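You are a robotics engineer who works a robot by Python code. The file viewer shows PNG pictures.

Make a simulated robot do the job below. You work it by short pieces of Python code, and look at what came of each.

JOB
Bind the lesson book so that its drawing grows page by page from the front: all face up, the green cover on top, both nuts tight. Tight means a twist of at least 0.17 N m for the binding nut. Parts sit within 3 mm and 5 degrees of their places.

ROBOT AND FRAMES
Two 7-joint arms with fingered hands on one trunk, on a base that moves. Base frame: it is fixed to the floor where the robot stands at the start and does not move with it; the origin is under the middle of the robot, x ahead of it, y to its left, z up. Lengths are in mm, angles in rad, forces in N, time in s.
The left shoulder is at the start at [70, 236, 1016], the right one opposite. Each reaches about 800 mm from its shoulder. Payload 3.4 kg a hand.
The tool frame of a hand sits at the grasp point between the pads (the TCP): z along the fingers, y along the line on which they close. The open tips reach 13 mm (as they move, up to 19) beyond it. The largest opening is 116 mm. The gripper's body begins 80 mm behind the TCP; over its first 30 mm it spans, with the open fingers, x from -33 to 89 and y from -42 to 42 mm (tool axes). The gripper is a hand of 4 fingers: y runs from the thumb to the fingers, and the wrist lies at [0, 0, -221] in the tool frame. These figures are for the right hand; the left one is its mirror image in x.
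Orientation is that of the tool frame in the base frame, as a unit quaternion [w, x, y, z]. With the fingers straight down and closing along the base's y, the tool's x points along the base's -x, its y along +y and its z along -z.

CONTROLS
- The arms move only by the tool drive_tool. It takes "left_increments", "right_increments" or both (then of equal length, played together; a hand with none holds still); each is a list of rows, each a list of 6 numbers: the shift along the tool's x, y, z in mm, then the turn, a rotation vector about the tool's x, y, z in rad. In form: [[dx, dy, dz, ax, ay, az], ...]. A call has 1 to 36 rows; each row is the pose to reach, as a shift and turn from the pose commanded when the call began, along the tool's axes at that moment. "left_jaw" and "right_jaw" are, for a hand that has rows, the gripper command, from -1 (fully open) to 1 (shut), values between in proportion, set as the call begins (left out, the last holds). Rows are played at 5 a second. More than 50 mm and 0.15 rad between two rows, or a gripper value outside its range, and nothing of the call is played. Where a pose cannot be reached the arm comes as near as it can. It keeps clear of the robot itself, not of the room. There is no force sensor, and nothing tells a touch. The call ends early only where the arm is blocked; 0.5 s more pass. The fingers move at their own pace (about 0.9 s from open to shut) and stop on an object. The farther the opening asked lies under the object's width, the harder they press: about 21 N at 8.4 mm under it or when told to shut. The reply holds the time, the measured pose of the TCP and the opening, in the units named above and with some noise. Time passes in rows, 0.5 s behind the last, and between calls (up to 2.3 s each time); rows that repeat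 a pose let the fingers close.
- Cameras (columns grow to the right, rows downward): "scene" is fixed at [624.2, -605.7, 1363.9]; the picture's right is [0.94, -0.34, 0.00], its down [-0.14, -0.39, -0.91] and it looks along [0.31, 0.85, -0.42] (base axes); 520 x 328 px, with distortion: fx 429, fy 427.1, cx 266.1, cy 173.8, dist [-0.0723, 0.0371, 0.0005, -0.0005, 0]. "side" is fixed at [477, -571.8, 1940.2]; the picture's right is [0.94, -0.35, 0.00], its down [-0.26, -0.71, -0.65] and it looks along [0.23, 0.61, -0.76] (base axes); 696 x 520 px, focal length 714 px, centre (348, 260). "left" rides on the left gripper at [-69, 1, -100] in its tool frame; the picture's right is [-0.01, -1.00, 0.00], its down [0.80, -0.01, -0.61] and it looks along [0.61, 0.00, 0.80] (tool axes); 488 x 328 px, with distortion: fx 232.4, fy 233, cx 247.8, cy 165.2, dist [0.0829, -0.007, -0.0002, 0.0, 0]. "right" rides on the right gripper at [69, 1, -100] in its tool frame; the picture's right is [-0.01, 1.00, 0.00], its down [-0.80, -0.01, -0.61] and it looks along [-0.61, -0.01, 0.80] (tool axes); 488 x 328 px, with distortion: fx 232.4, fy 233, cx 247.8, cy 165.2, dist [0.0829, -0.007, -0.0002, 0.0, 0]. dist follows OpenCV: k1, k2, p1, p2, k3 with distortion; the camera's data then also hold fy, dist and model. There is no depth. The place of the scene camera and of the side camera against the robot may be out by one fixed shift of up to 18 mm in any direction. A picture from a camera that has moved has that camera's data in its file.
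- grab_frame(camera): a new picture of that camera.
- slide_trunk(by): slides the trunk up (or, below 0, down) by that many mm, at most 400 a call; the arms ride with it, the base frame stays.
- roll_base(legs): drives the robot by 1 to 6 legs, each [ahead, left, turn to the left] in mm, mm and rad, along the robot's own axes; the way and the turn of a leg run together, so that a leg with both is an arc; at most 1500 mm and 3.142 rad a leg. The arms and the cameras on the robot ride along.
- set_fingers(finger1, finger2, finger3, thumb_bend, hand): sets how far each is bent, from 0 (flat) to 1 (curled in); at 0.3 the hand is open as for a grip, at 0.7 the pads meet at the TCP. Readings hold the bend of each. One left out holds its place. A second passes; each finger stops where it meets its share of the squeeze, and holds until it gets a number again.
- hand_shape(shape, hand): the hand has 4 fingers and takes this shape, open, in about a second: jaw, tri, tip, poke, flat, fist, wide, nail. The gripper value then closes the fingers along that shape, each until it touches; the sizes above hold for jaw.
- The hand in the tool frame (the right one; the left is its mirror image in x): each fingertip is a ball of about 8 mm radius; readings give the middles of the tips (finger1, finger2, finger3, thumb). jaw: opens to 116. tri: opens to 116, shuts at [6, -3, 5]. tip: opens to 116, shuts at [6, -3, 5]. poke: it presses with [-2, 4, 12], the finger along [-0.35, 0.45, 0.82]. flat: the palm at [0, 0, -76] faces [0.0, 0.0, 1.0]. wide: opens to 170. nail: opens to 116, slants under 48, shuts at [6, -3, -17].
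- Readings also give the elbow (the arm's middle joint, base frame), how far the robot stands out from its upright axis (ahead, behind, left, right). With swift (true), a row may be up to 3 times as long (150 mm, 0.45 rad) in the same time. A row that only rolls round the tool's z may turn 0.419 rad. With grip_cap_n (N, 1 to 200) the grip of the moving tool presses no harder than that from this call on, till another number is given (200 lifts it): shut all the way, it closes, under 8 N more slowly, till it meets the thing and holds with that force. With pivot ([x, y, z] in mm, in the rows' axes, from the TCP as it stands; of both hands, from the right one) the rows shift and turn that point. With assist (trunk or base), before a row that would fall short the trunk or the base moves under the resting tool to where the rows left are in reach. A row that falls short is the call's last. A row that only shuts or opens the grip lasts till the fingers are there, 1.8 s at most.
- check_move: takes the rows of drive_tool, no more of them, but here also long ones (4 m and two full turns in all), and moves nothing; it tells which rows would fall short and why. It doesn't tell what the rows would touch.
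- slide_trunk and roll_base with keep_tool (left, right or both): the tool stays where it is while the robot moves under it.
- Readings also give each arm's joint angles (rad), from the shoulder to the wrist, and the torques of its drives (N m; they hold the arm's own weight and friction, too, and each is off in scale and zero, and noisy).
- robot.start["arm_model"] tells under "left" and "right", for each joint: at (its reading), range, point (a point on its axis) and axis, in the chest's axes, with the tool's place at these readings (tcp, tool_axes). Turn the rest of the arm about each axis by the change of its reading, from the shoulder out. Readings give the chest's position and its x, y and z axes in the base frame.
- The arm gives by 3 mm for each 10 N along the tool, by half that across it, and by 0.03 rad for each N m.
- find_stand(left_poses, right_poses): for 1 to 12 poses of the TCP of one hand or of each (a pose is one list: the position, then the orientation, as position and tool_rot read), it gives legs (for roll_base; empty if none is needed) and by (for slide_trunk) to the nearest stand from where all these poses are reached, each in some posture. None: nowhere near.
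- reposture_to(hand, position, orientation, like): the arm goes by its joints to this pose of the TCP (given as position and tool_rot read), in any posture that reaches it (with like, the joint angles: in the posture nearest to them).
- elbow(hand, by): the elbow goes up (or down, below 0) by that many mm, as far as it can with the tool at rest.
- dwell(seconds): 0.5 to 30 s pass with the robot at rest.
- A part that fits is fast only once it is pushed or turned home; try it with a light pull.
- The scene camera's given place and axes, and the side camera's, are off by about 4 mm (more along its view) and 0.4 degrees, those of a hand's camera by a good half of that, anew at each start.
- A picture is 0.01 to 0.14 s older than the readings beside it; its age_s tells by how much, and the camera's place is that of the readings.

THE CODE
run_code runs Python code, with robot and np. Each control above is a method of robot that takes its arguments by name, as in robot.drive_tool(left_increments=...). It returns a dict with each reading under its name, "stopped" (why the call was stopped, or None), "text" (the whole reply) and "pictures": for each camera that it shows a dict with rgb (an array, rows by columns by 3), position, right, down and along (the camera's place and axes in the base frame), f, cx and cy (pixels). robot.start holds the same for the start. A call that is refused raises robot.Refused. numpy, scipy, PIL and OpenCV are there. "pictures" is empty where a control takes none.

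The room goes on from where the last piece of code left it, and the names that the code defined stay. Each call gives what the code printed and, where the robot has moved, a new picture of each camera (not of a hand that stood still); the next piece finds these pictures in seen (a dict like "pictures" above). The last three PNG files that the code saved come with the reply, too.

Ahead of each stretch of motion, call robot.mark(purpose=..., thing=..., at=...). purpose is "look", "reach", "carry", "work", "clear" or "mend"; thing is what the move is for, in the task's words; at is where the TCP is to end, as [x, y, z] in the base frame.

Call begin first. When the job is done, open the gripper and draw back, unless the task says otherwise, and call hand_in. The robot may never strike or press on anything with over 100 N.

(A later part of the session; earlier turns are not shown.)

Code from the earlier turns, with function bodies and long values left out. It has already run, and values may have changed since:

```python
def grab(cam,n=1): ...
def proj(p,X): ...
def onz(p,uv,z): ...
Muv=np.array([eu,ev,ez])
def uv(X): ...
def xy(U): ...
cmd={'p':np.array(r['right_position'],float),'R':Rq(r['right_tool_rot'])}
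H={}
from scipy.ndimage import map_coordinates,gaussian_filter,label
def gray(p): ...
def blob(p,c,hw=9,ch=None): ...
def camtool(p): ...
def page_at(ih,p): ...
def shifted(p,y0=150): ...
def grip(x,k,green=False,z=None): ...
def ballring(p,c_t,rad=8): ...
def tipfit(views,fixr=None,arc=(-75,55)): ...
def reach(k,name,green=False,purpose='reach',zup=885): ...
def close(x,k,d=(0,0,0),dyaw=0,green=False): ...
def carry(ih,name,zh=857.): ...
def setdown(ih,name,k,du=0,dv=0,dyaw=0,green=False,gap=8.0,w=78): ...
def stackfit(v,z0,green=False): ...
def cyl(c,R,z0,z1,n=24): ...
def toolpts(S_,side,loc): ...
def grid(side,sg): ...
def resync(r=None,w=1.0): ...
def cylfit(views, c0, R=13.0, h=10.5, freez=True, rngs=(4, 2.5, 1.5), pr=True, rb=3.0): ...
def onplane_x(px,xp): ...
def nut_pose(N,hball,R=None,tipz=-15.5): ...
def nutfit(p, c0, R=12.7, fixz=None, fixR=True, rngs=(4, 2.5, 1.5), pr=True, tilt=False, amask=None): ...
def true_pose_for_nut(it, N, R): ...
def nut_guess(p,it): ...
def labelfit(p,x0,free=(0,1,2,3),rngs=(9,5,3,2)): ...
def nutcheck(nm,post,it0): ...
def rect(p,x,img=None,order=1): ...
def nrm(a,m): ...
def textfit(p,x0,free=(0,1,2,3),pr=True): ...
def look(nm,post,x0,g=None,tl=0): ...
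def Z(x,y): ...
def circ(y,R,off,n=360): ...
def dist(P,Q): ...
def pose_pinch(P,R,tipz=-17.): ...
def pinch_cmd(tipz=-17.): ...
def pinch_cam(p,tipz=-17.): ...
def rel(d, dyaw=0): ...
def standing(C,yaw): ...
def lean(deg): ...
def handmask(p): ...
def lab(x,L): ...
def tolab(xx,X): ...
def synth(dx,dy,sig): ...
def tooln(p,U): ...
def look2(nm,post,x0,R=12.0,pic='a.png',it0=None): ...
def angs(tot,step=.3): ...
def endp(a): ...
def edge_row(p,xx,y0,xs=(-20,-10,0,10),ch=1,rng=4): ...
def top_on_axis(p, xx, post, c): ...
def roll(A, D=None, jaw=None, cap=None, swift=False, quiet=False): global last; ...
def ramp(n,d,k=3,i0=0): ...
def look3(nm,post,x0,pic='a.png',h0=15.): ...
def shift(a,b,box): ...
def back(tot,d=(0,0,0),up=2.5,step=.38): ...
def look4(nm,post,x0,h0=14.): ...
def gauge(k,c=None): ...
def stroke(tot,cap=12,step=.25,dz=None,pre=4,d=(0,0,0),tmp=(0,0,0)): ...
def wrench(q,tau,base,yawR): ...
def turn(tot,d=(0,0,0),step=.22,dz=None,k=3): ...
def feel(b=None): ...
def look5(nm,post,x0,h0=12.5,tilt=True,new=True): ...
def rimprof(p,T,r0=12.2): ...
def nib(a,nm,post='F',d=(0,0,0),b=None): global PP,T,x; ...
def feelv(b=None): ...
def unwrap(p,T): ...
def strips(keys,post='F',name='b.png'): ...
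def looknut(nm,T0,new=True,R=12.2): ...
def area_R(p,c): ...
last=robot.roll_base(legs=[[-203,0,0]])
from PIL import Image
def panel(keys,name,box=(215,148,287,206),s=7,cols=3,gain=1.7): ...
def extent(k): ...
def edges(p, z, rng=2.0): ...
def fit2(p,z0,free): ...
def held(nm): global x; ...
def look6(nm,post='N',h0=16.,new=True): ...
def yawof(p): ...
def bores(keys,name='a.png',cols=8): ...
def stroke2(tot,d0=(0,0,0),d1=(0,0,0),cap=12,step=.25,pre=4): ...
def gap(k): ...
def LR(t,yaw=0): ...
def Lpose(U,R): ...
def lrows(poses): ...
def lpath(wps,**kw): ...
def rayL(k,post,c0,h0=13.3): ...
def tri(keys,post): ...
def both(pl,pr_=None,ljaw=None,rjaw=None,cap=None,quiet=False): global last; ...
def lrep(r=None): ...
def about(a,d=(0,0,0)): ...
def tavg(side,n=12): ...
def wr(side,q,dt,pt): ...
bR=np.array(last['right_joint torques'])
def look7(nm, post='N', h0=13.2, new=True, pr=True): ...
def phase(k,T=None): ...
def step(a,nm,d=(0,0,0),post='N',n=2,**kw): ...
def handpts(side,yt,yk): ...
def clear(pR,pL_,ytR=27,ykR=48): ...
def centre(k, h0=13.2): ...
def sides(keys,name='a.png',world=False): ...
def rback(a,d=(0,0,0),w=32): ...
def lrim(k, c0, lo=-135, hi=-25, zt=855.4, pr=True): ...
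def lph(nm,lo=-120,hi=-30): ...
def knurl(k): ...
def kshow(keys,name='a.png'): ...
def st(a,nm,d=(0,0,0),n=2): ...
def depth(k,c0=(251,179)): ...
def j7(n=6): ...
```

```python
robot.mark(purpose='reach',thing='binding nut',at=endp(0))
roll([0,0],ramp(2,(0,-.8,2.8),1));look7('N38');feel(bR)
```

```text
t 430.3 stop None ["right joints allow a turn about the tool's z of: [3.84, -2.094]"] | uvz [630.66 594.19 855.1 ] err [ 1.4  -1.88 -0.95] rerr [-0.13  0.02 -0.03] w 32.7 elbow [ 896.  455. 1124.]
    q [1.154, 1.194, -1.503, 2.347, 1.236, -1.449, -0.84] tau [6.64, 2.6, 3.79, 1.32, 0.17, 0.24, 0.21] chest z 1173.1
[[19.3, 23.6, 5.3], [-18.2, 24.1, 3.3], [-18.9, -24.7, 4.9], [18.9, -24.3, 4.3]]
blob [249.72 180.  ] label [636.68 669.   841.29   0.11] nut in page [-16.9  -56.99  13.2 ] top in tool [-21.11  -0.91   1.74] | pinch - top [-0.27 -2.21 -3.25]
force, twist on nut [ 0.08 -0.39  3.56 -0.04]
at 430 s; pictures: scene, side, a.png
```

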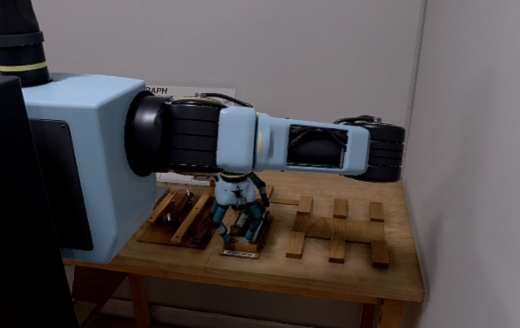

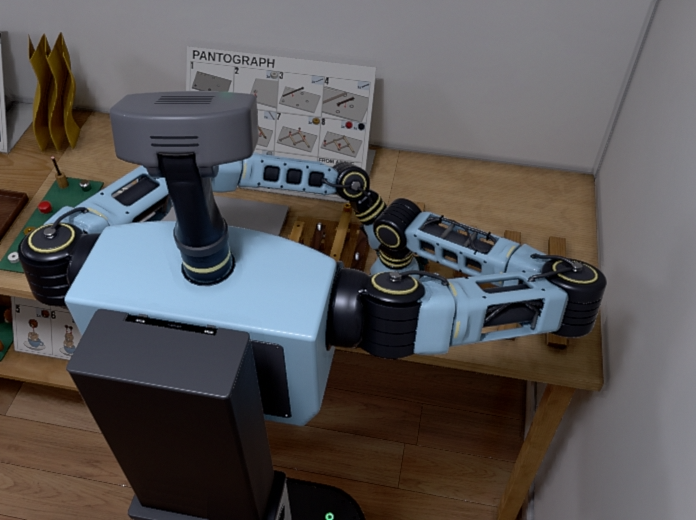

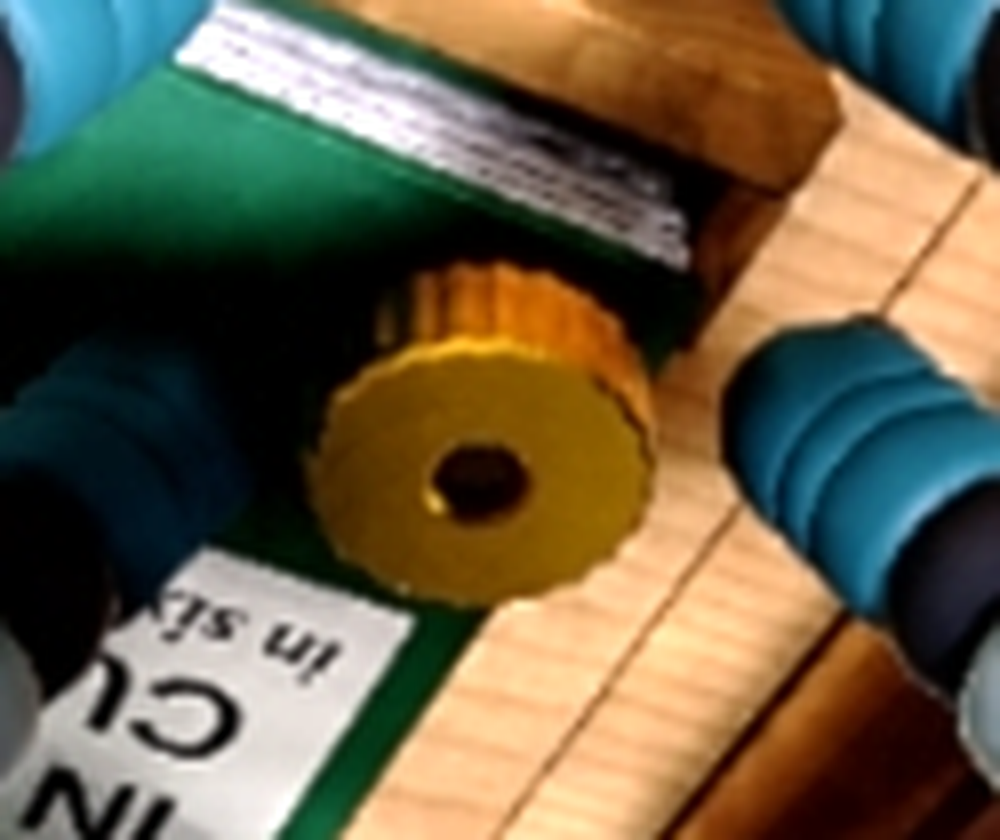

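```python
robot.mark(purpose='work',thing='binding nut',at=endp(0))
roll(np.zeros(5),ramp(5,(.5,1.5,-.7),1),jaw=1,cap=200);feel(bR);H['N39']=grab('right',12)
st(.13,'N40',(.2,0,0),2);st(.13,'N41',(.2,0,0),2)
kshow(['N39','N40','N41'])
```

```text
t 432.0 stop None ["right joints allow a turn about the tool's z of: [3.84, -2.094]"] | uvz [630.35 596.94 855.  ] err [ 0.59 -0.62 -0.35] rerr [ 0.05 -0.16 -0.03] w 5.7 elbow [ 896.  455. 1124.]
    q [1.155, 1.192, -1.503, 2.344, 1.234, -1.45, -0.84] tau [5.65, 2.38, 3.02, 2.34, 0.36, 0.68, 0.15] chest z 1173.1
[[18.9, 6.0, 4.8], [-18.9, 20.9, 5.3], [-19.2, -19.0, 5.8], [19.2, -6.9, 4.9]]
force, twist on nut [-2.36 -0.57  0.89 -0.02]
t 433.0 stop None ["right joints allow a turn about the tool's z of: [3.665, -2.269]"] | uvz [627.48 595.5  854.1 ] err [-0.19 -1.05 -1.25] rerr [ 0.01 -0.28  0.02] w 8.7 elbow [ 896.  457. 1121.]
    q [1.143, 1.182, -1.494, 2.346, 1.225, -1.457, -0.7] tau [5.98, 2.06, 3.99, 2.75, 0.5, 0.77, 0.24] chest z 1173.1
[[18.5, 3.9, 2.6], [-19.1, 16.9, 4.3], [-19.2, -17.4, 4.2], [18.9, -5.9, 3.3]]
force, twist on nut [-2.95 -1.29  3.99 -0.13]
t 434.5 stop None ["right joints allow a turn about the tool's z of: [3.491, -2.443]"] | uvz [625.74 594.89 854.8 ] err [ 0.28 -0.96 -0.55] rerr [0.14 0.03 0.09] w 8.7 elbow [ 896.  459. 1119.]
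    q [1.131, 1.176, -1.484, 2.347, 1.222, -1.461, -0.567] tau [6.58, 2.38, 4.33, 1.72, -0.02, 0.29, 0.33] chest z 1173.1
[[18.5, 3.9, 2.6], [-19.1, 16.9, 4.3], [-19.2, -17.4, 4.2], [18.9, -5.9, 3.3]]
force, twist on nut [-0.11  0.21  4.5  -0.16]
N39 yaw 25.9 bore [251.65 178.14] phase in hand [4.2, 0.145, 5.4, 0.137]
N40 yaw 18.6 bore [250.97 178.55] phase in hand [7.6, 0.099, 8.6, 0.128]
N41 yaw 11.2 bore [251.15 178.89] phase in hand [7.2, 0.062, 8.3, 0.076]
at 435 s; pictures: scene, right, side, a.png
```

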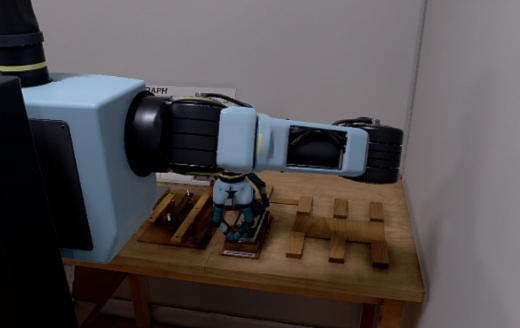

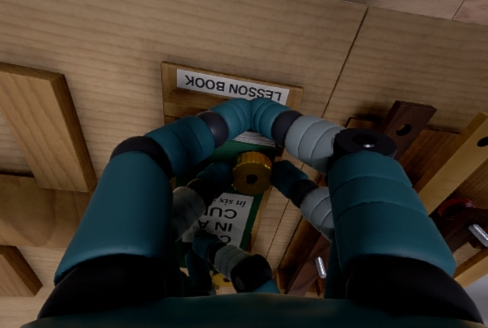

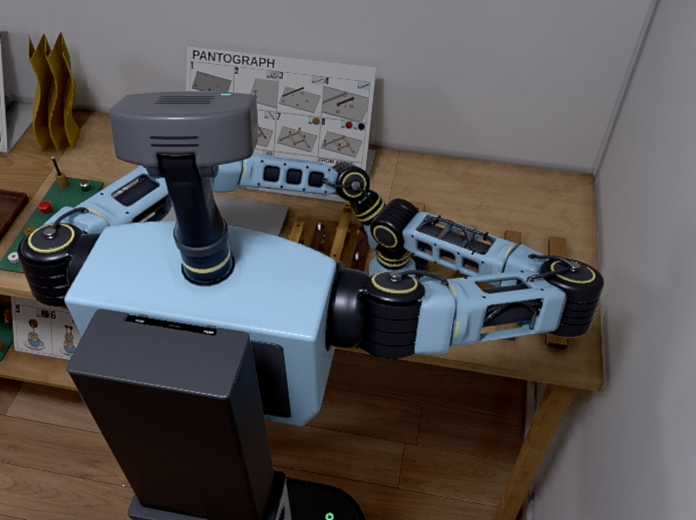

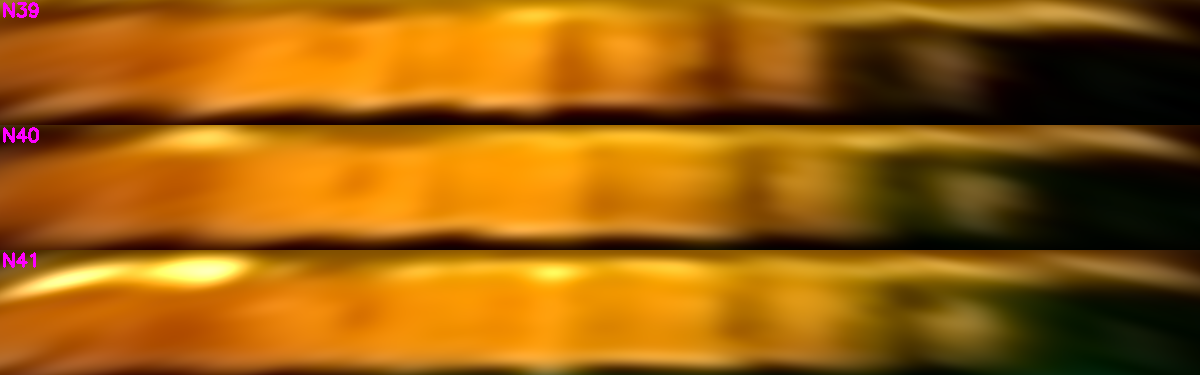

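```python
def run(names,a=.16,d=(.15,0,0),prev=None,lim=3.5):
    ph0=knurl(prev)[1][2];done=[prev]
    for nm in names:
        st(a,nm,d,2);c,o,_=knurl(nm);s=(o[2]-ph0+4)%15-4;ph0=o[2];done.append(nm);print('   >>',nm,'slip %.1f'%s,'j7',last['right_joint torques'][6],'bore',c)
        if s>lim or abs(c[1]-179.5)>4.5:break
    kshow(done)
run(['N42','N43','N44','N45'],prev='N41')
```

```text
t 436.1 stop None ["right joints allow a turn about the tool's z of: [3.491, -2.618]"] | uvz [622.14 594.99 855.1 ] err [-0.42 -0.42 -0.26] rerr [ 0.04 -0.2   0.29] w 8.7 elbow [ 896.  462. 1119.]
    q [1.185, 1.166, -1.525, 2.347, 1.239, -1.459, -0.393] tau [7.71, 2.99, 3.81, 0.95, -0.17, 0.55, 0.3] chest z 1169.1
[[18.5, 3.9, 2.6], [-19.1, 16.9, 4.3], [-19.2, -17.4, 4.2], [18.9, -5.9, 3.3]]
force, twist on nut [-0.72  1.72  3.02 -0.14]
   >> N42 slip 2.0 j7 0.3 bore [251.46 178.59]
t 437.6 stop None ["right joints allow a turn about the tool's z of: [3.316, -2.793]"] | uvz [619.46 595.32 854.5 ] err [-0.17 -0.15 -0.86] rerr [ 0.03 -0.22  0.12] w 8.7 elbow [ 893.  468. 1118.]
    q [1.173, 1.15, -1.513, 2.344, 1.237, -1.468, -0.223] tau [6.74, 1.49, 4.39, 1.38, -0.16, 1.06, 0.16] chest z 1169.2
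[[18.5, 3.9, 2.6], [-19.1, 16.9, 4.3], [-19.2, -17.4, 4.2], [18.9, -5.9, 3.3]]
force, twist on nut [-3.4   2.5   1.7  -0.06]
   >> N43 slip 1.8 j7 0.16 bore [251.38 177.91]
t 439.2 stop None ["right joints allow a turn about the tool's z of: [3.142, -2.967]"] | uvz [616.52 596.43 855.7 ] err [-0.22  0.41  0.33] rerr [-0.17 -0.09 -0.05] w 8.7 elbow [ 890.  468. 1112.]
    q [1.159, 1.141, -1.497, 2.34, 1.237, -1.473, -0.056] tau [6.82, 2.1, 4.77, 1.88, 0.0, 0.67, 0.26] chest z 1169.1
[[18.5, 3.9, 2.6], [-19.1, 16.9, 4.3], [-19.2, -17.4, 4.2], [18.9, -5.9, 3.3]]
force, twist on nut [-1.96  0.78  4.79 -0.13]
   >> N44 slip 0.4 j7 0.26 bore [251.47 177.96]
t 440.7 stop None ["right joints allow a turn about the tool's z of: [2.967, -3.142]"] | uvz [613.03 597.68 855.  ] err [-0.94  0.62 -0.38] rerr [-0.17 -0.09  0.16] w 8.7 elbow [ 891.  470. 1111.]
    q [1.147, 1.127, -1.484, 2.335, 1.232, -1.484, 0.105] tau [6.26, 2.99, 3.83, 0.87, -0.18, 0.18, 0.3] chest z 1169.2
[[18.5, 3.9, 2.6], [-19.1, 16.9, 4.3], [-19.2, -17.4, 4.2], [18.9, -5.9, 3.3]]
force, twist on nut [ 0.63  1.14  1.91 -0.13]
   >> N45 slip 0.8 j7 0.3 bore [251.56 178.16]
N41 yaw 11.2 bore [251.15 178.89] phase in hand [7.2, 0.062, 8.3, 0.076]
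N42 yaw 2.2 bore [251.46 178.59] phase in hand [9.3, 0.039, 10.3, 0.069]
N43 yaw -7.2 bore [251.38 177.91] phase in hand [11.8, 0.024, 12.1, 0.053]
N44 yaw -16.4 bore [251.47 177.96] phase in hand [14.4, 0.016, 12.5, 0.063]
N45 yaw -25.3 bore [251.56 178.16] phase in hand [14.6, 0.015, 13.3, 0.033]
at 441 s; pictures: scene, right, side, a.png
```

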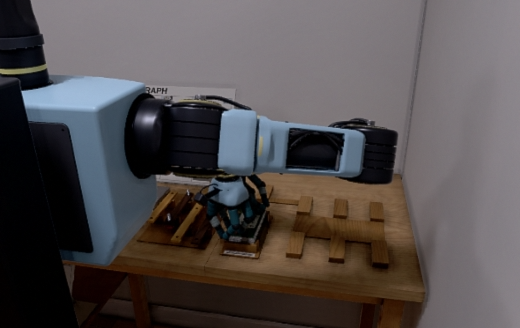

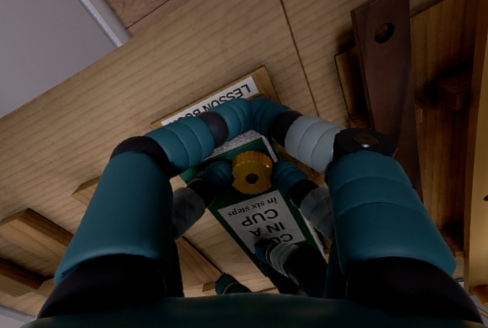

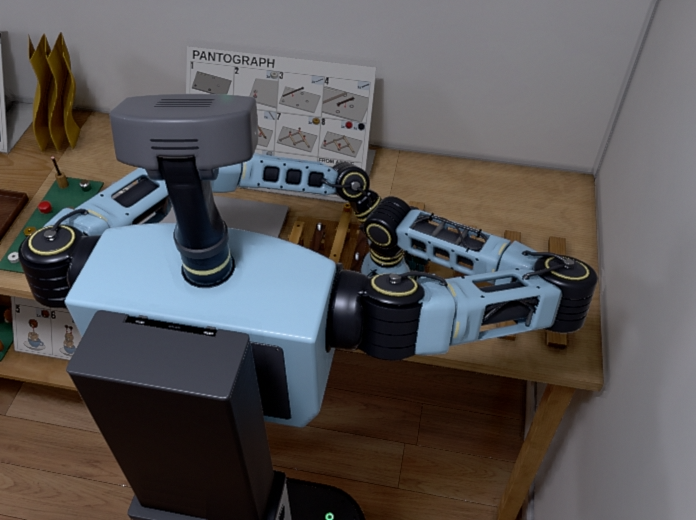

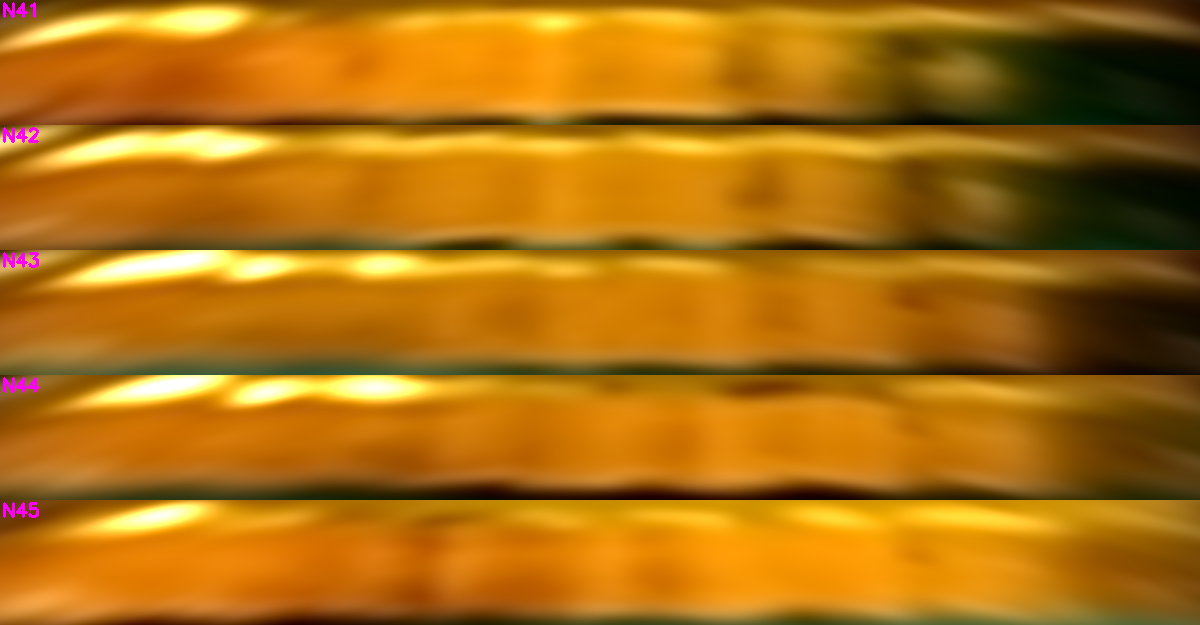

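```python
rback(.90,(-1.0,0.3,0));look7('N46');feel(bR);lph('N46');print(depth('N45'),depth('N44'));bores(['G44','N10','N20','N29','N36','N44','N45','N46'],'b.png')
```

```text
t 443.6 stop None ["right joints allow a turn about the tool's z of: [3.84, -2.094]"] | uvz [630.66 597.96 855.4 ] err [0.9  0.1  0.05] rerr [ 0.31 -0.11  0.21] w 32.6 elbow [ 895.  458. 1124.]
    q [1.168, 1.194, -1.504, 2.346, 1.241, -1.454, -0.845] tau [6.81, 2.42, 3.19, 2.26, 0.23, 0.52, 0.09] chest z 1169.2
[[19.2, 23.9, 4.7], [-19.2, 25.2, 4.9], [-19.4, -25.8, 5.2], [18.7, -23.2, 5.3]]
blob [252.75 176.2 ] label [636.89 668.23 841.72   0.38] nut in page [-16.71 -57.    13.2 ] top in tool [-17.61   0.82   0.96] | pinch - top [-0.25  1.73 -4.03]
force, twist on nut [-1.34 -0.46  2.97  0.06]
N46l centre [621.98 612.61 855.4 ] phase 1.59 amp 0.117 res 0.096
5.05 4.25
at 444 s; pictures: scene, right, side, a.png, b.png
```

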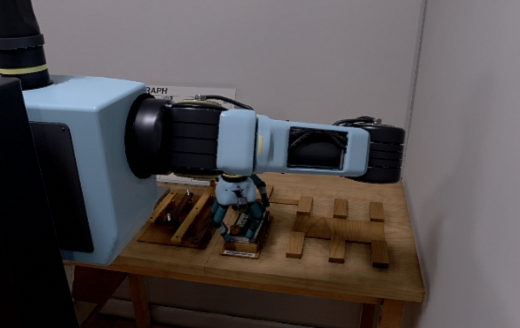

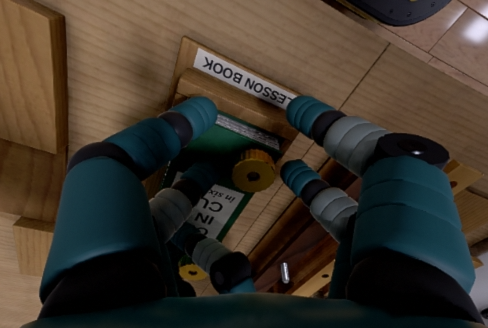

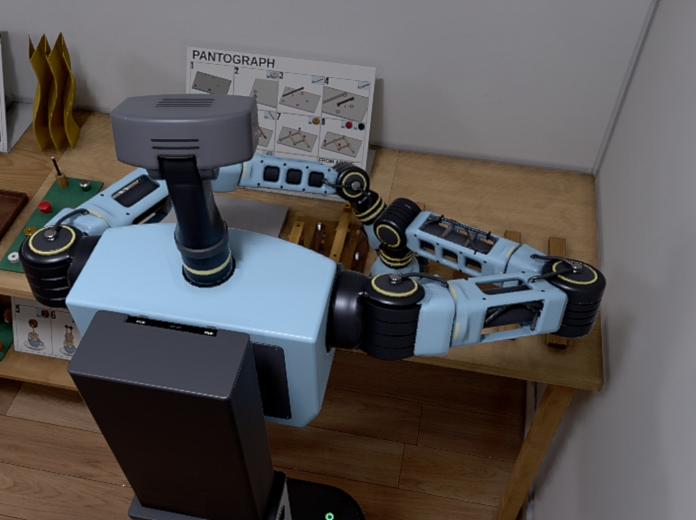

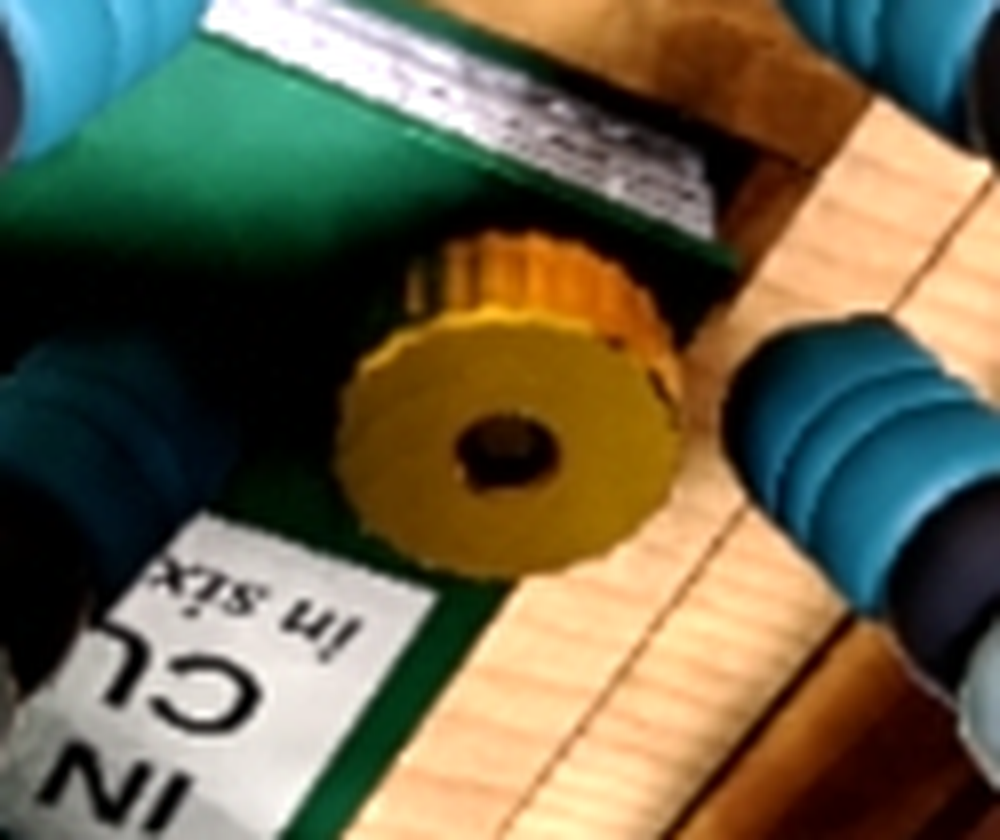

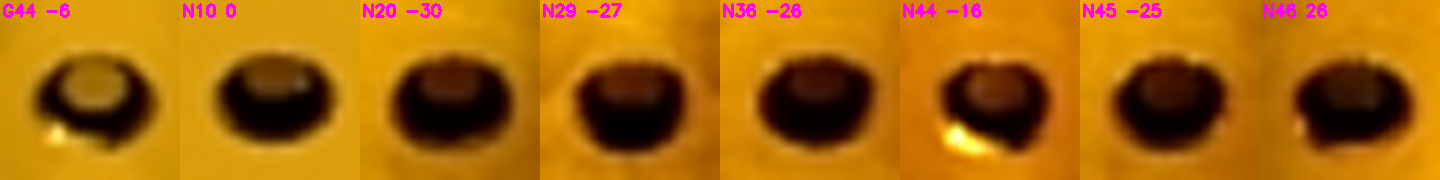

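```python
robot.mark(purpose='work',thing='binding nut',at=endp(0))
roll(np.zeros(8),ramp(8,(.2,-1.1,-.3),1),jaw=1,cap=200);feel(bR);H['N47']=grab('right',12)
run(['N48','N49','N50','N51','N52','N53'],a=.15,prev='N47')
```

```text
t 445.6 stop None ["right joints allow a turn about the tool's z of: [3.84, -2.094]"] | uvz [630.19 598.14 854.7 ] err [ 0.23  1.38 -0.35] rerr [ 0.42 -0.14  0.29] w 4.6 elbow [ 895.  458. 1124.]
    q [1.166, 1.194, -1.504, 2.347, 1.236, -1.452, -0.843] tau [4.86, 2.24, 2.47, 2.19, 0.84, 0.44, 0.17] chest z 1169.1
[[18.4, 5.2, 4.8], [-18.4, 17.6, 3.6], [-19.1, -16.0, 3.5], [19.3, -4.0, 3.2]]
force, twist on nut [-2.09 -2.86  0.34 -0.06]
t 446.7 stop None ["right joints allow a turn about the tool's z of: [3.665, -2.269]"] | uvz [628.78 597.38 855.  ] err [ 1.33  1.75 -0.05] rerr [ 0.26 -0.25  0.18] w 4.5 elbow [ 898.  462. 1122.]
    q [1.192, 1.187, -1.534, 2.351, 1.239, -1.447, -0.681] tau [5.14, 1.95, 2.83, 3.47, 1.13, 0.29, 0.2] chest z 1170.1
[[18.4, 5.2, 4.8], [-18.4, 17.6, 3.6], [-19.1, -16.0, 3.5], [19.3, -4.0, 3.2]]
force, twist on nut [-1.97 -5.1   4.24 -0.09]
   >> N48 slip 1.1 j7 0.2 bore [252.39 177.36]
t 447.8 stop None ["right joints allow a turn about the tool's z of: [3.491, -2.443]"] | uvz [625.08 595.18 854.7 ] err [ 0.28  0.29 -0.35] rerr [ 0.09 -0.08  0.41] w 4.5 elbow [ 896.  463. 1121.]
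    q [1.18, 1.175, -1.52, 2.349, 1.239, -1.456, -0.524] tau [5.55, 1.89, 3.14, 3.21, 1.02, 0.48, 0.22] chest z 1170.1
[[18.4, 5.2, 4.8], [-18.4, 17.6, 3.6], [-19.1, -16.0, 3.5], [19.3, -4.0, 3.2]]
force, twist on nut [-2.58 -4.19  4.33 -0.11]
   >> N49 slip -0.4 j7 0.22 bore [251.95 177.15]
t 448.7 stop None ["right joints allow a turn about the tool's z of: [3.316, -2.618]"] | uvz [623.26 594.52 854.8 ] err [ 1.18 -0.07 -0.26] rerr [ 0.4  -0.01  0.41] w 4.5 elbow [ 892.  460. 1119.]
    q [1.166, 1.169, -1.51, 2.351, 1.23, -1.457, -0.368] tau [4.92, 1.95, 2.66, 3.03, 1.05, 0.58, 0.3] chest z 1170.5
[[18.4, 5.2, 4.8], [-18.4, 17.6, 3.6], [-19.1, -16.0, 3.5], [19.3, -4.0, 3.2]]
force, twist on nut [-3.09 -3.95  2.07 -0.19]
   >> N50 slip 1.7 j7 0.3 bore [252.36 177.25]
t 449.8 stop None ["right joints allow a turn about the tool's z of: [3.142, -2.793]"] | uvz [619.29 595.22 854.5 ] err [-0.05  0.5  -0.56] rerr [0.21 0.07 0.65] w 4.5 elbow [ 893.  466. 1117.]
    q [1.154, 1.159, -1.496, 2.349, 1.229, -1.466, -0.218] tau [4.62, 2.98, 2.31, 2.67, 0.88, 0.35, 0.33] chest z 1170.5
[[18.4, 5.2, 4.8], [-18.4, 17.6, 3.6], [-19.1, -16.0, 3.5], [19.3, -4.0, 3.2]]
force, twist on nut [-1.63 -3.5   0.8  -0.18]
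   >> N51 slip 3.9 j7 0.33 bore [253.89 177.55]
N47 yaw 26.3 bore [252.14 177.02] phase in hand [15.0, 0.143, 1.0, 0.128]
N48 yaw 17.9 bore [252.39 177.36] phase in hand [1.0, 0.098, 2.1, 0.102]
N49 yaw 9.3 bore [251.95 177.15] phase in hand [0.3, 0.061, 1.7, 0.085]
N50 yaw 0.7 bore [252.36 177.25] phase in hand [2.3, 0.037, 3.4, 0.065]
N51 yaw -7.6 bore [253.89 177.55] phase in hand [7.4, 0.017, 7.3, 0.038]
at 450 s; pictures: scene, right, side, a.png
```

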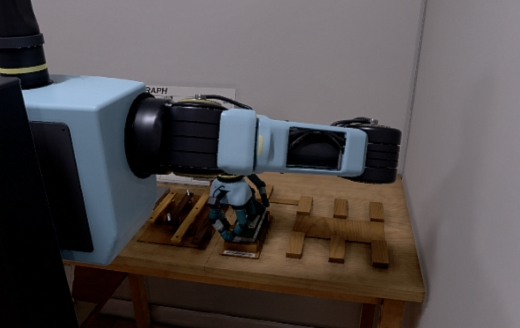

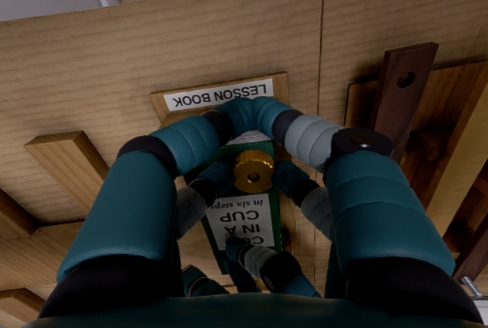

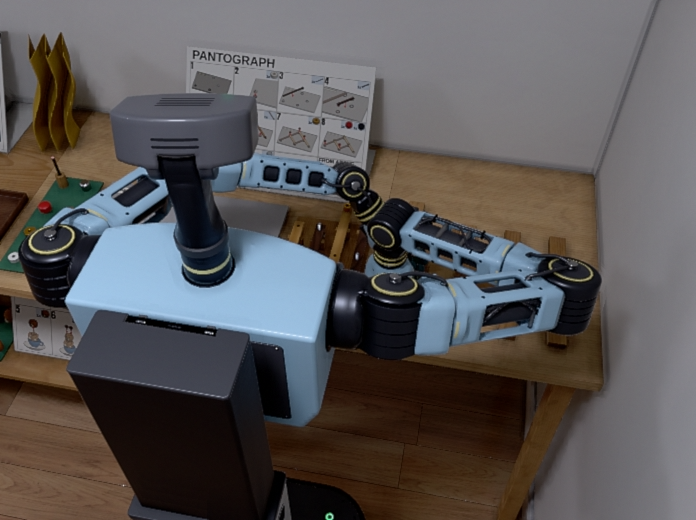

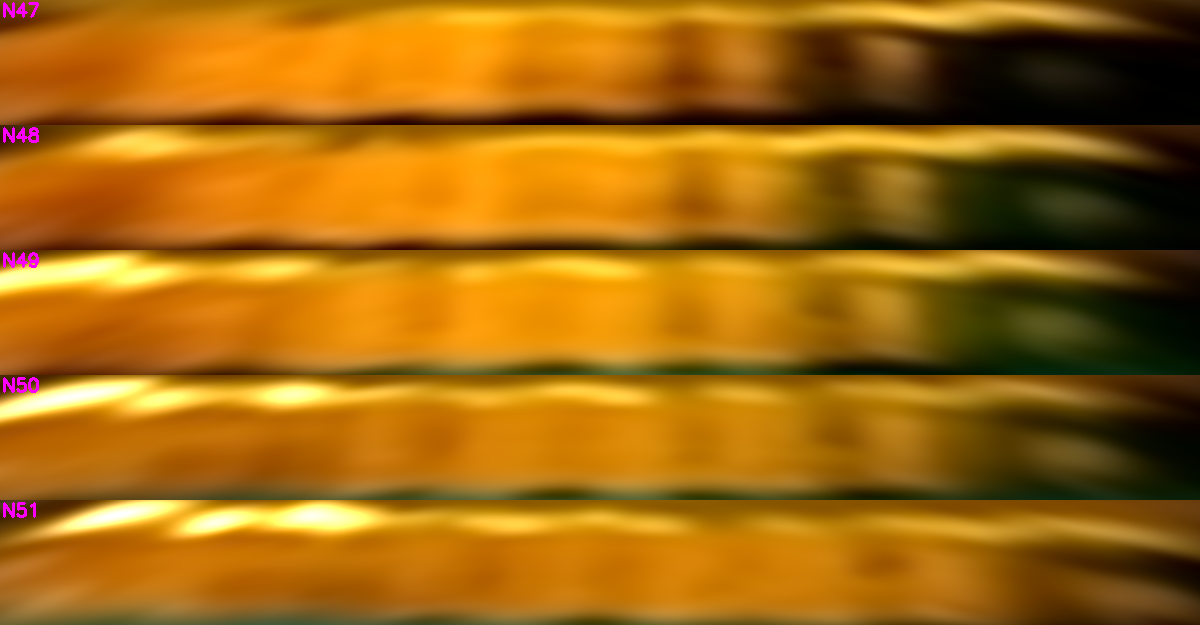

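```python
panel(['N49','N50','N51'],'a.png',box=(222,146,284,200),s=8,cols=3,gain=2.0);j7()
```

```text
j7 [0.27, 0.25, 0.33, 0.33, 0.34, 0.3] mean 0.303
at 453 s; pictures: scene, side, a.png
```

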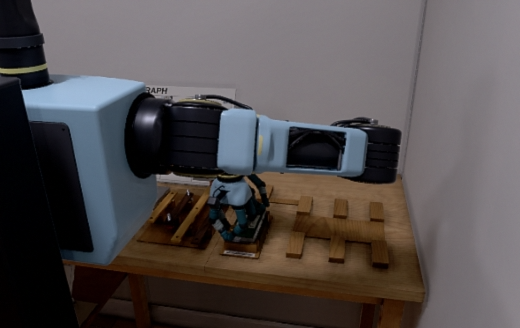

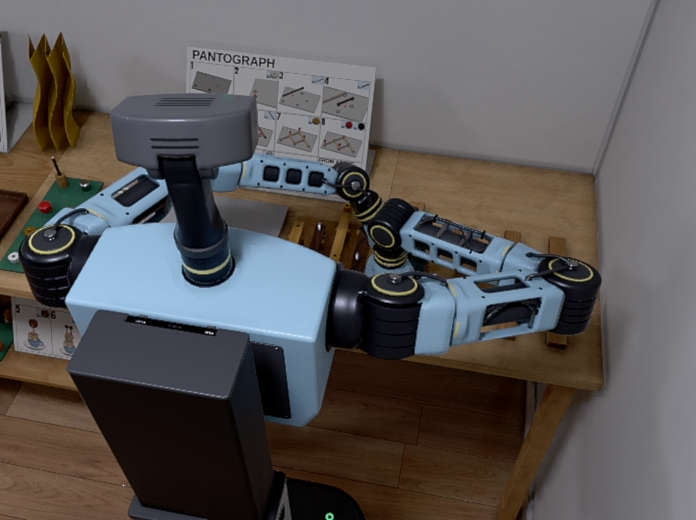

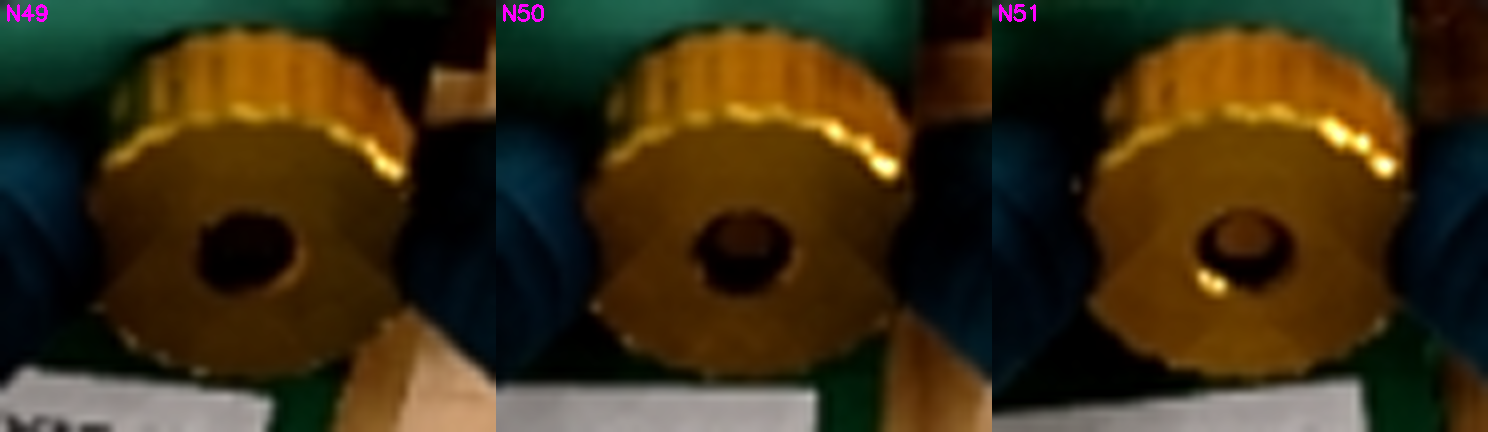

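```python
def knurl(k,c=None):
    p=H[k];cb=blob(p,(251,178),10,ch=1)[0];c=cb if c is None else np.array([c[0],cb[1]])
    T=uv(onz(p,c[None],nut_guess(p,[-19.3,0,.5])[2])[0]);t,R=camtool(p);ax=Muv@R[:,0];a0=np.arctan2(ax[1],ax[0])
    a=a0+np.radians(np.arange(-60,60,.1));zz=np.arange(1.5,-11,-.1)
    Q=T+np.stack([np.outer(0*zz+12.2,np.cos(a)),np.outer(0*zz+12.2,np.sin(a)),np.outer(zz,0*a+1)],-1);q=proj(p,xy(Q.reshape(-1,3)))
    A=np.stack([map_coordinates(p['rgbf'][...,j],[q[:,1],q[:,0]],order=3).reshape(Q.shape[:-1]) for j in range(3)],-1)
    out=[]
    for sl in (slice(40,85),slice(90,118)):
        s=np.log(A[sl,:,0].mean(0)+10);s=s-gaussian_filter(s,70,mode='nearest');z=(np.hanning(len(a))*s*np.exp(-24j*(a-a0))).mean()
        out+=[round(float(np.degrees(-np.angle(z))/24%15),1),round(float(abs(z))*4,3)]
    return cb,out,A
def run(names,a=.16,d=(.15,0,0),prev=None,lim=4,c=None):
    c=knurl(prev)[0] if c is None else c;ph0=knurl(prev,c)[1][2];done=[prev]
    for nm in names:
        st(a,nm,d,2);cb,o,_=knurl(nm,c);s=(o[2]-ph0+3)%15-3;ph0=o[2];done.append(nm);print('   >>',nm,'yaw %.1f'%yawof(H[nm]),'slip %.1f'%s,o,'j7',last['right_joint torques'][6],'bore',cb)
        if s>lim or abs(cb[1]-179.5)>4.5:break
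    panel(done,'a.png',box=(222,146,284,200),s=8,cols=3,gain=2.0)
print([knurl(k,(252.3,177))[1] for k in ('N47','N48','N49','N50','N51')])
run(['N52','N53'],a=.16,prev='N51',c=(252.3,177))
```

```text
[[0.5, 0.14, 1.5, 0.129], [0.7, 0.099, 1.9, 0.103], [1.4, 0.057, 2.7, 0.085], [2.1, 0.038, 3.2, 0.065], [1.2, 0.021, 2.9, 0.042]]
t 453.8 stop None ["right joints allow a turn about the tool's z of: [3.142, -2.967]"] | uvz [616.36 595.75 854.2 ] err [-0.1   0.42 -0.87] rerr [-0.17 -0.09  0.37] w 4.5 elbow [ 891.  467. 1112.]
    q [1.141, 1.14, -1.48, 2.34, 1.232, -1.48, -0.045] tau [6.42, 2.14, 3.36, 2.71, 0.26, 0.38, 0.28] chest z 1170.4
[[18.4, 5.2, 4.8], [-18.4, 17.6, 3.6], [-19.1, -16.0, 3.5], [19.3, -4.0, 3.2]]
force, twist on nut [-1.21 -1.15  3.98 -0.12]
   >> N52 yaw -17.2 slip 1.7 [5.0, 0.017, 4.6, 0.063] j7 0.28 bore [253.14 176.6 ]
t 454.8 stop None ["right joints allow a turn about the tool's z of: [2.967, -3.142]"] | uvz [614.23 597.83 855.8 ] err [0.51 1.42 0.72] rerr [ 0.08 -0.16  0.  ] w 4.5 elbow [ 892.  470. 1112.]
    q [1.127, 1.129, -1.466, 2.337, 1.225, -1.487, 0.122] tau [5.25, 2.82, 2.91, 2.13, 0.7, 0.56, 0.33] chest z 1170.5
[[18.4, 5.2, 4.8], [-18.4, 17.6, 3.6], [-19.1, -16.0, 3.5], [19.3, -4.0, 3.2]]
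force, twist on nut [-2.2  -2.16  1.14 -0.18]
   >> N53 yaw -26.5 slip 1.4 [7.9, 0.017, 6.0, 0.038] j7 0.33 bore [253.23 177.09]
at 455 s; pictures: scene, right, side, a.png
```

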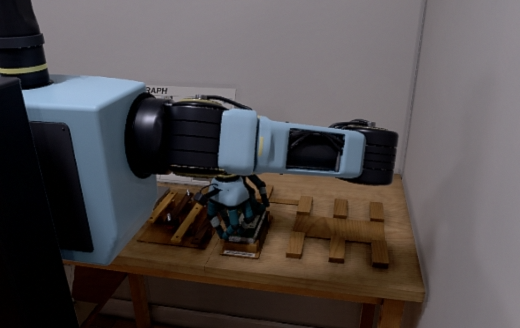

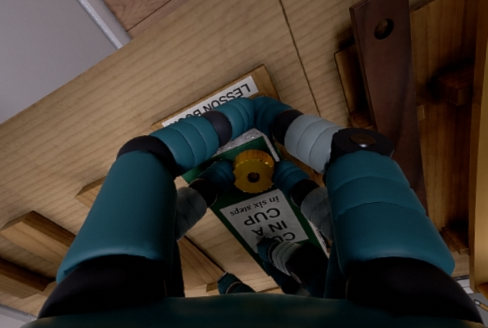

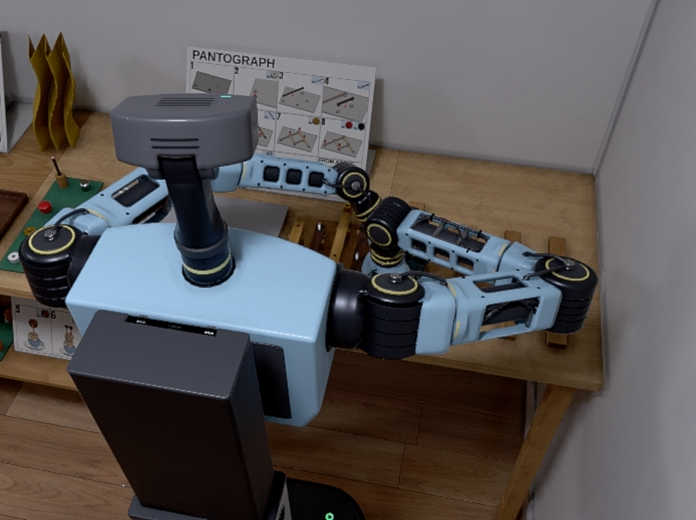

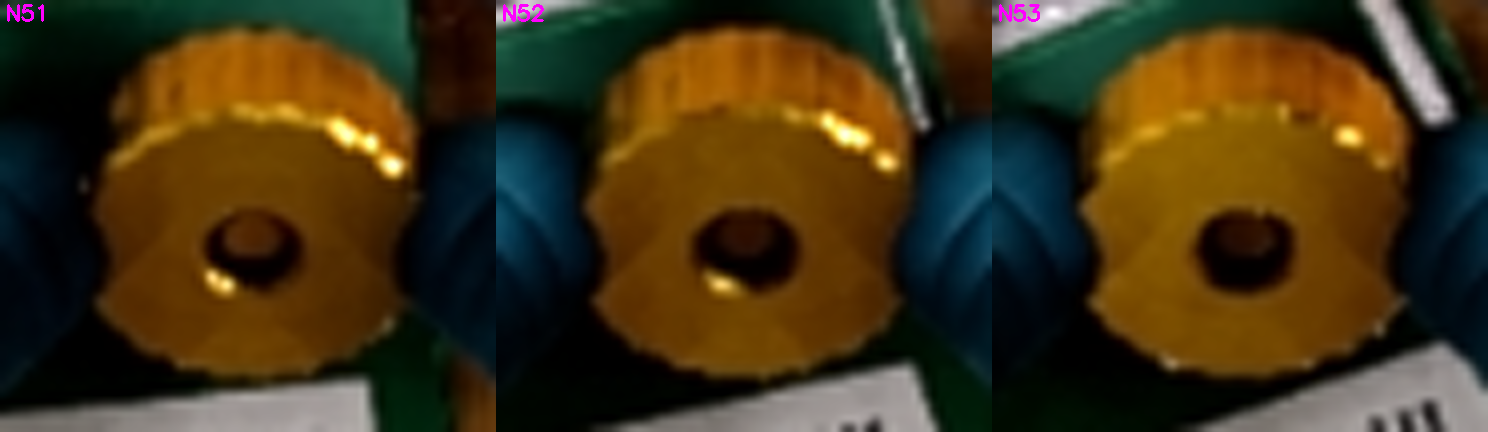

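```python
def regrip(nm,a=.91,d=(-.9,.3,0),post='N',dz=0):
    rback(a,d);look7(nm+'o',post);lph(nm+'o') if post=='N' else None
    c=blob(H[nm+'o'],(252,179),10,ch=1)[0];e=uv(cmd['R']@np.array([-(c[1]-178.6)*.75,(c[0]-251.9)*.565,0]))*.8;e[2]=dz;print('trim',e)
    robot.mark(purpose='work',thing='binding nut',at=endp(0))
    roll(np.zeros(8),ramp(8,e,1),jaw=1,cap=200);feel(bR);H[nm]=grab('right',12)
regrip('N54')
run(['N55','N56','N57','N58','N59'],a=.18,prev='N54')
```

```text
t 457.3 stop None ["right joints allow a turn about the tool's z of: [3.84, -2.094]"] | uvz [630.06 597.23 855.2 ] err [0.26 0.25 0.15] rerr [ 0.16 -0.19 -0.03] w 31.3 elbow [ 899.  459. 1124.]
    q [1.189, 1.192, -1.525, 2.347, 1.244, -1.449, -0.826] tau [6.07, 2.7, 3.3, 1.59, 0.26, 0.57, 0.22] chest z 1170.0
[[18.8, 23.7, 3.6], [-19.1, 24.2, 3.7], [-18.7, -25.4, 4.3], [18.8, -23.6, 4.9]]
blob [251.91 177.57] label [637.19 667.73 841.18   0.13] nut in page [-16.7  -57.26  13.2 ] top in tool [-18.63   0.34   0.97] | pinch - top [-0.22  0.6  -4.03]
N54ol centre [621.58 612.09 855.4 ] phase 9.72 amp 0.164 res 0.074
trim [ 0.26 -0.56  0.  ]
t 460.5 stop None ["right joints allow a turn about the tool's z of: [3.84, -2.094]"] | uvz [630.67 596.43 855.  ] err [ 0.62  0.02 -0.05] rerr [ 0.09 -0.05 -0.03] w 4.7 elbow [ 899.  458. 1123.]
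    q [1.185, 1.196, -1.527, 2.349, 1.243, -1.447, -0.827] tau [6.79, 2.22, 3.78, 2.32, 0.14, 0.84, 0.17] chest z 1170.0
[[18.9, 7.1, 4.3], [-18.8, 18.6, 3.8], [-18.8, -15.7, 4.3], [18.7, -2.3, 3.2]]
force, twist on nut [-2.62  0.52  3.05 -0.04]
t 461.5 stop None ["right joints allow a turn about the tool's z of: [3.665, -2.269]"] | uvz [626.84 595.58 854.7 ] err [-0.14  0.45 -0.35] rerr [ 0.05 -0.18  0.18] w 4.1 elbow [ 896.  458. 1120.]
    q [1.171, 1.182, -1.513, 2.347, 1.239, -1.457, -0.641] tau [6.17, 3.73, 4.28, 1.68, -0.1, 0.28, 0.29] chest z 1169.6
[[18.9, 7.1, 4.3], [-18.8, 18.6, 3.8], [-18.8, -15.7, 4.3], [18.7, -2.3, 3.2]]
force, twist on nut [ 0.4   0.56  3.62 -0.11]
   >> N55 yaw 15.4 slip 10.0 [6.7, 0.069, 7.9, 0.088] j7 0.29 bore [252.24 178.48]
at 461 s; pictures: scene, right, side, a.png
```

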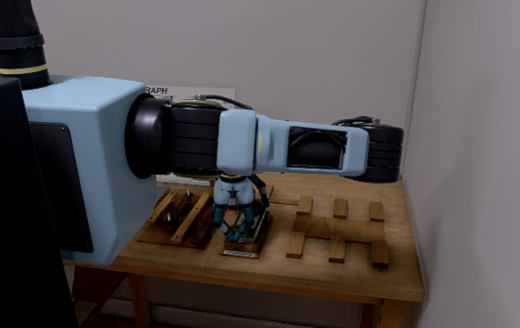

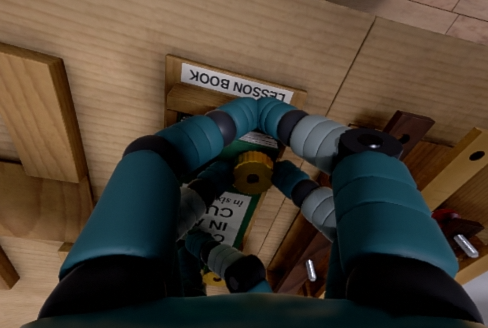

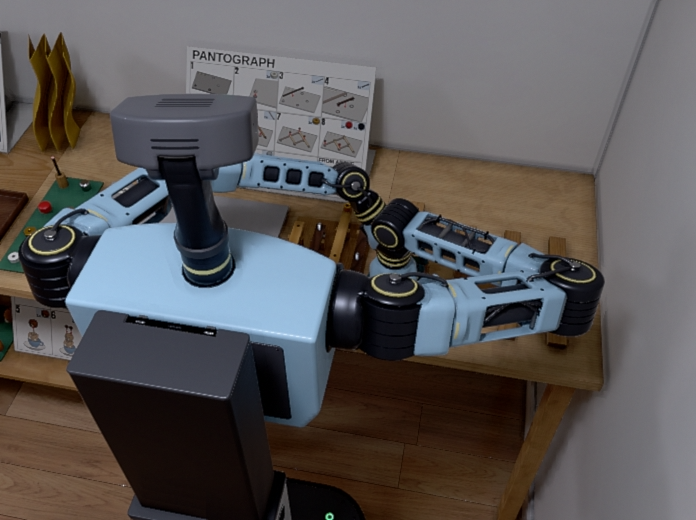

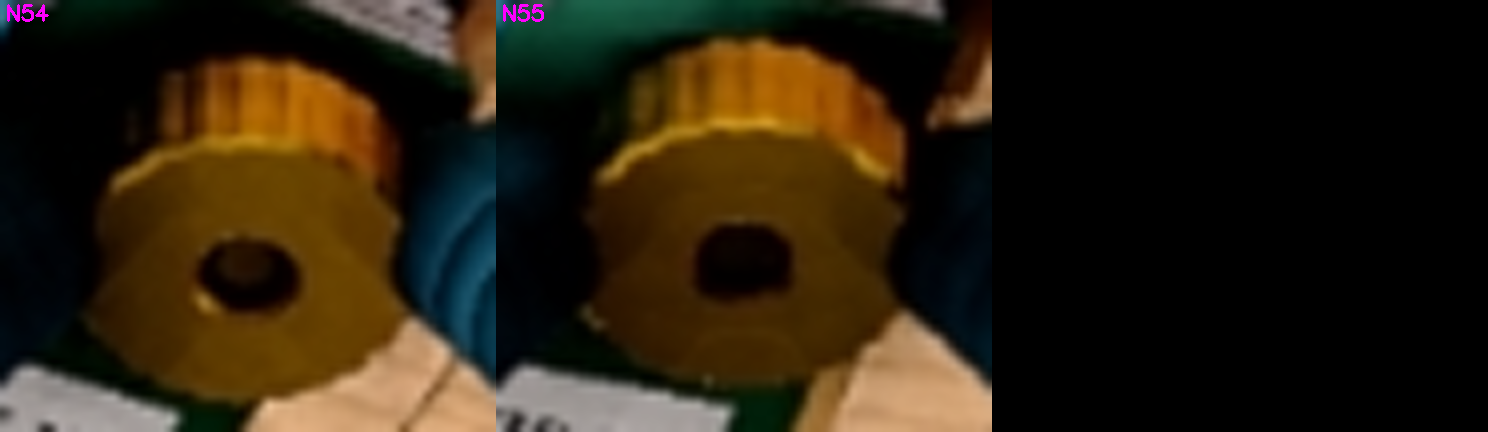

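```python
def lp2(k,lo=-105,hi=-45): 
    c=proj(H[k],xy([621.6,612,855.4]))[0];return lrim(k,c,lo,hi)[0]
lp2('N54ol');lp2('N55l');j7(4)
run(['N56'],a=.13,prev='N55');lp2('N56l');j7(4)
A=[np.clip((H[k]['rgbf'][160:225,385:440]/160)**.7*255,0,255).astype(np.uint8) for k in ('N54ol','N55l','N56l')]
Image.fromarray(np.hstack(A)).resize((1485,585),Image.BICUBIC).save('b.png')
```

```text
N54ol centre [621.74 612.14 855.4 ] phase 9.00 amp 0.162 res 0.053
N55l centre [621.52 612.61 855.4 ] phase 9.52 amp 0.072 res 0.164
j7 [0.23, 0.29, 0.26, 0.27] mean 0.263
t 464.5 stop None ["right joints allow a turn about the tool's z of: [3.491, -2.443]"] | uvz [624.62 595.36 854.2 ] err [-0.07  0.79 -0.86] rerr [-0.01 -0.29  0.22] w 4.1 elbow [ 894.  460. 1120.]
    q [1.161, 1.173, -1.503, 2.347, 1.236, -1.464, -0.501] tau [5.76, 2.76, 3.67, 1.64, 0.33, 0.25, 0.31] chest z 1169.7
[[18.9, 7.1, 4.3], [-18.8, 18.6, 3.8], [-18.8, -15.7, 4.3], [18.7, -2.3, 3.2]]
force, twist on nut [-0.36 -1.14  2.84 -0.15]
   >> N56 yaw 7.9 slip 4.7 [10.5, 0.048, 11.3, 0.085] j7 0.31 bore [252.35 177.69]
N56l centre [619.82 614.87 855.4 ] phase 2.50 amp 0.309 res 0.711
j7 [0.26, 0.3, 0.32, 0.33] mean 0.303
at 466 s; pictures: scene, right, side, a.png, b.png
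```

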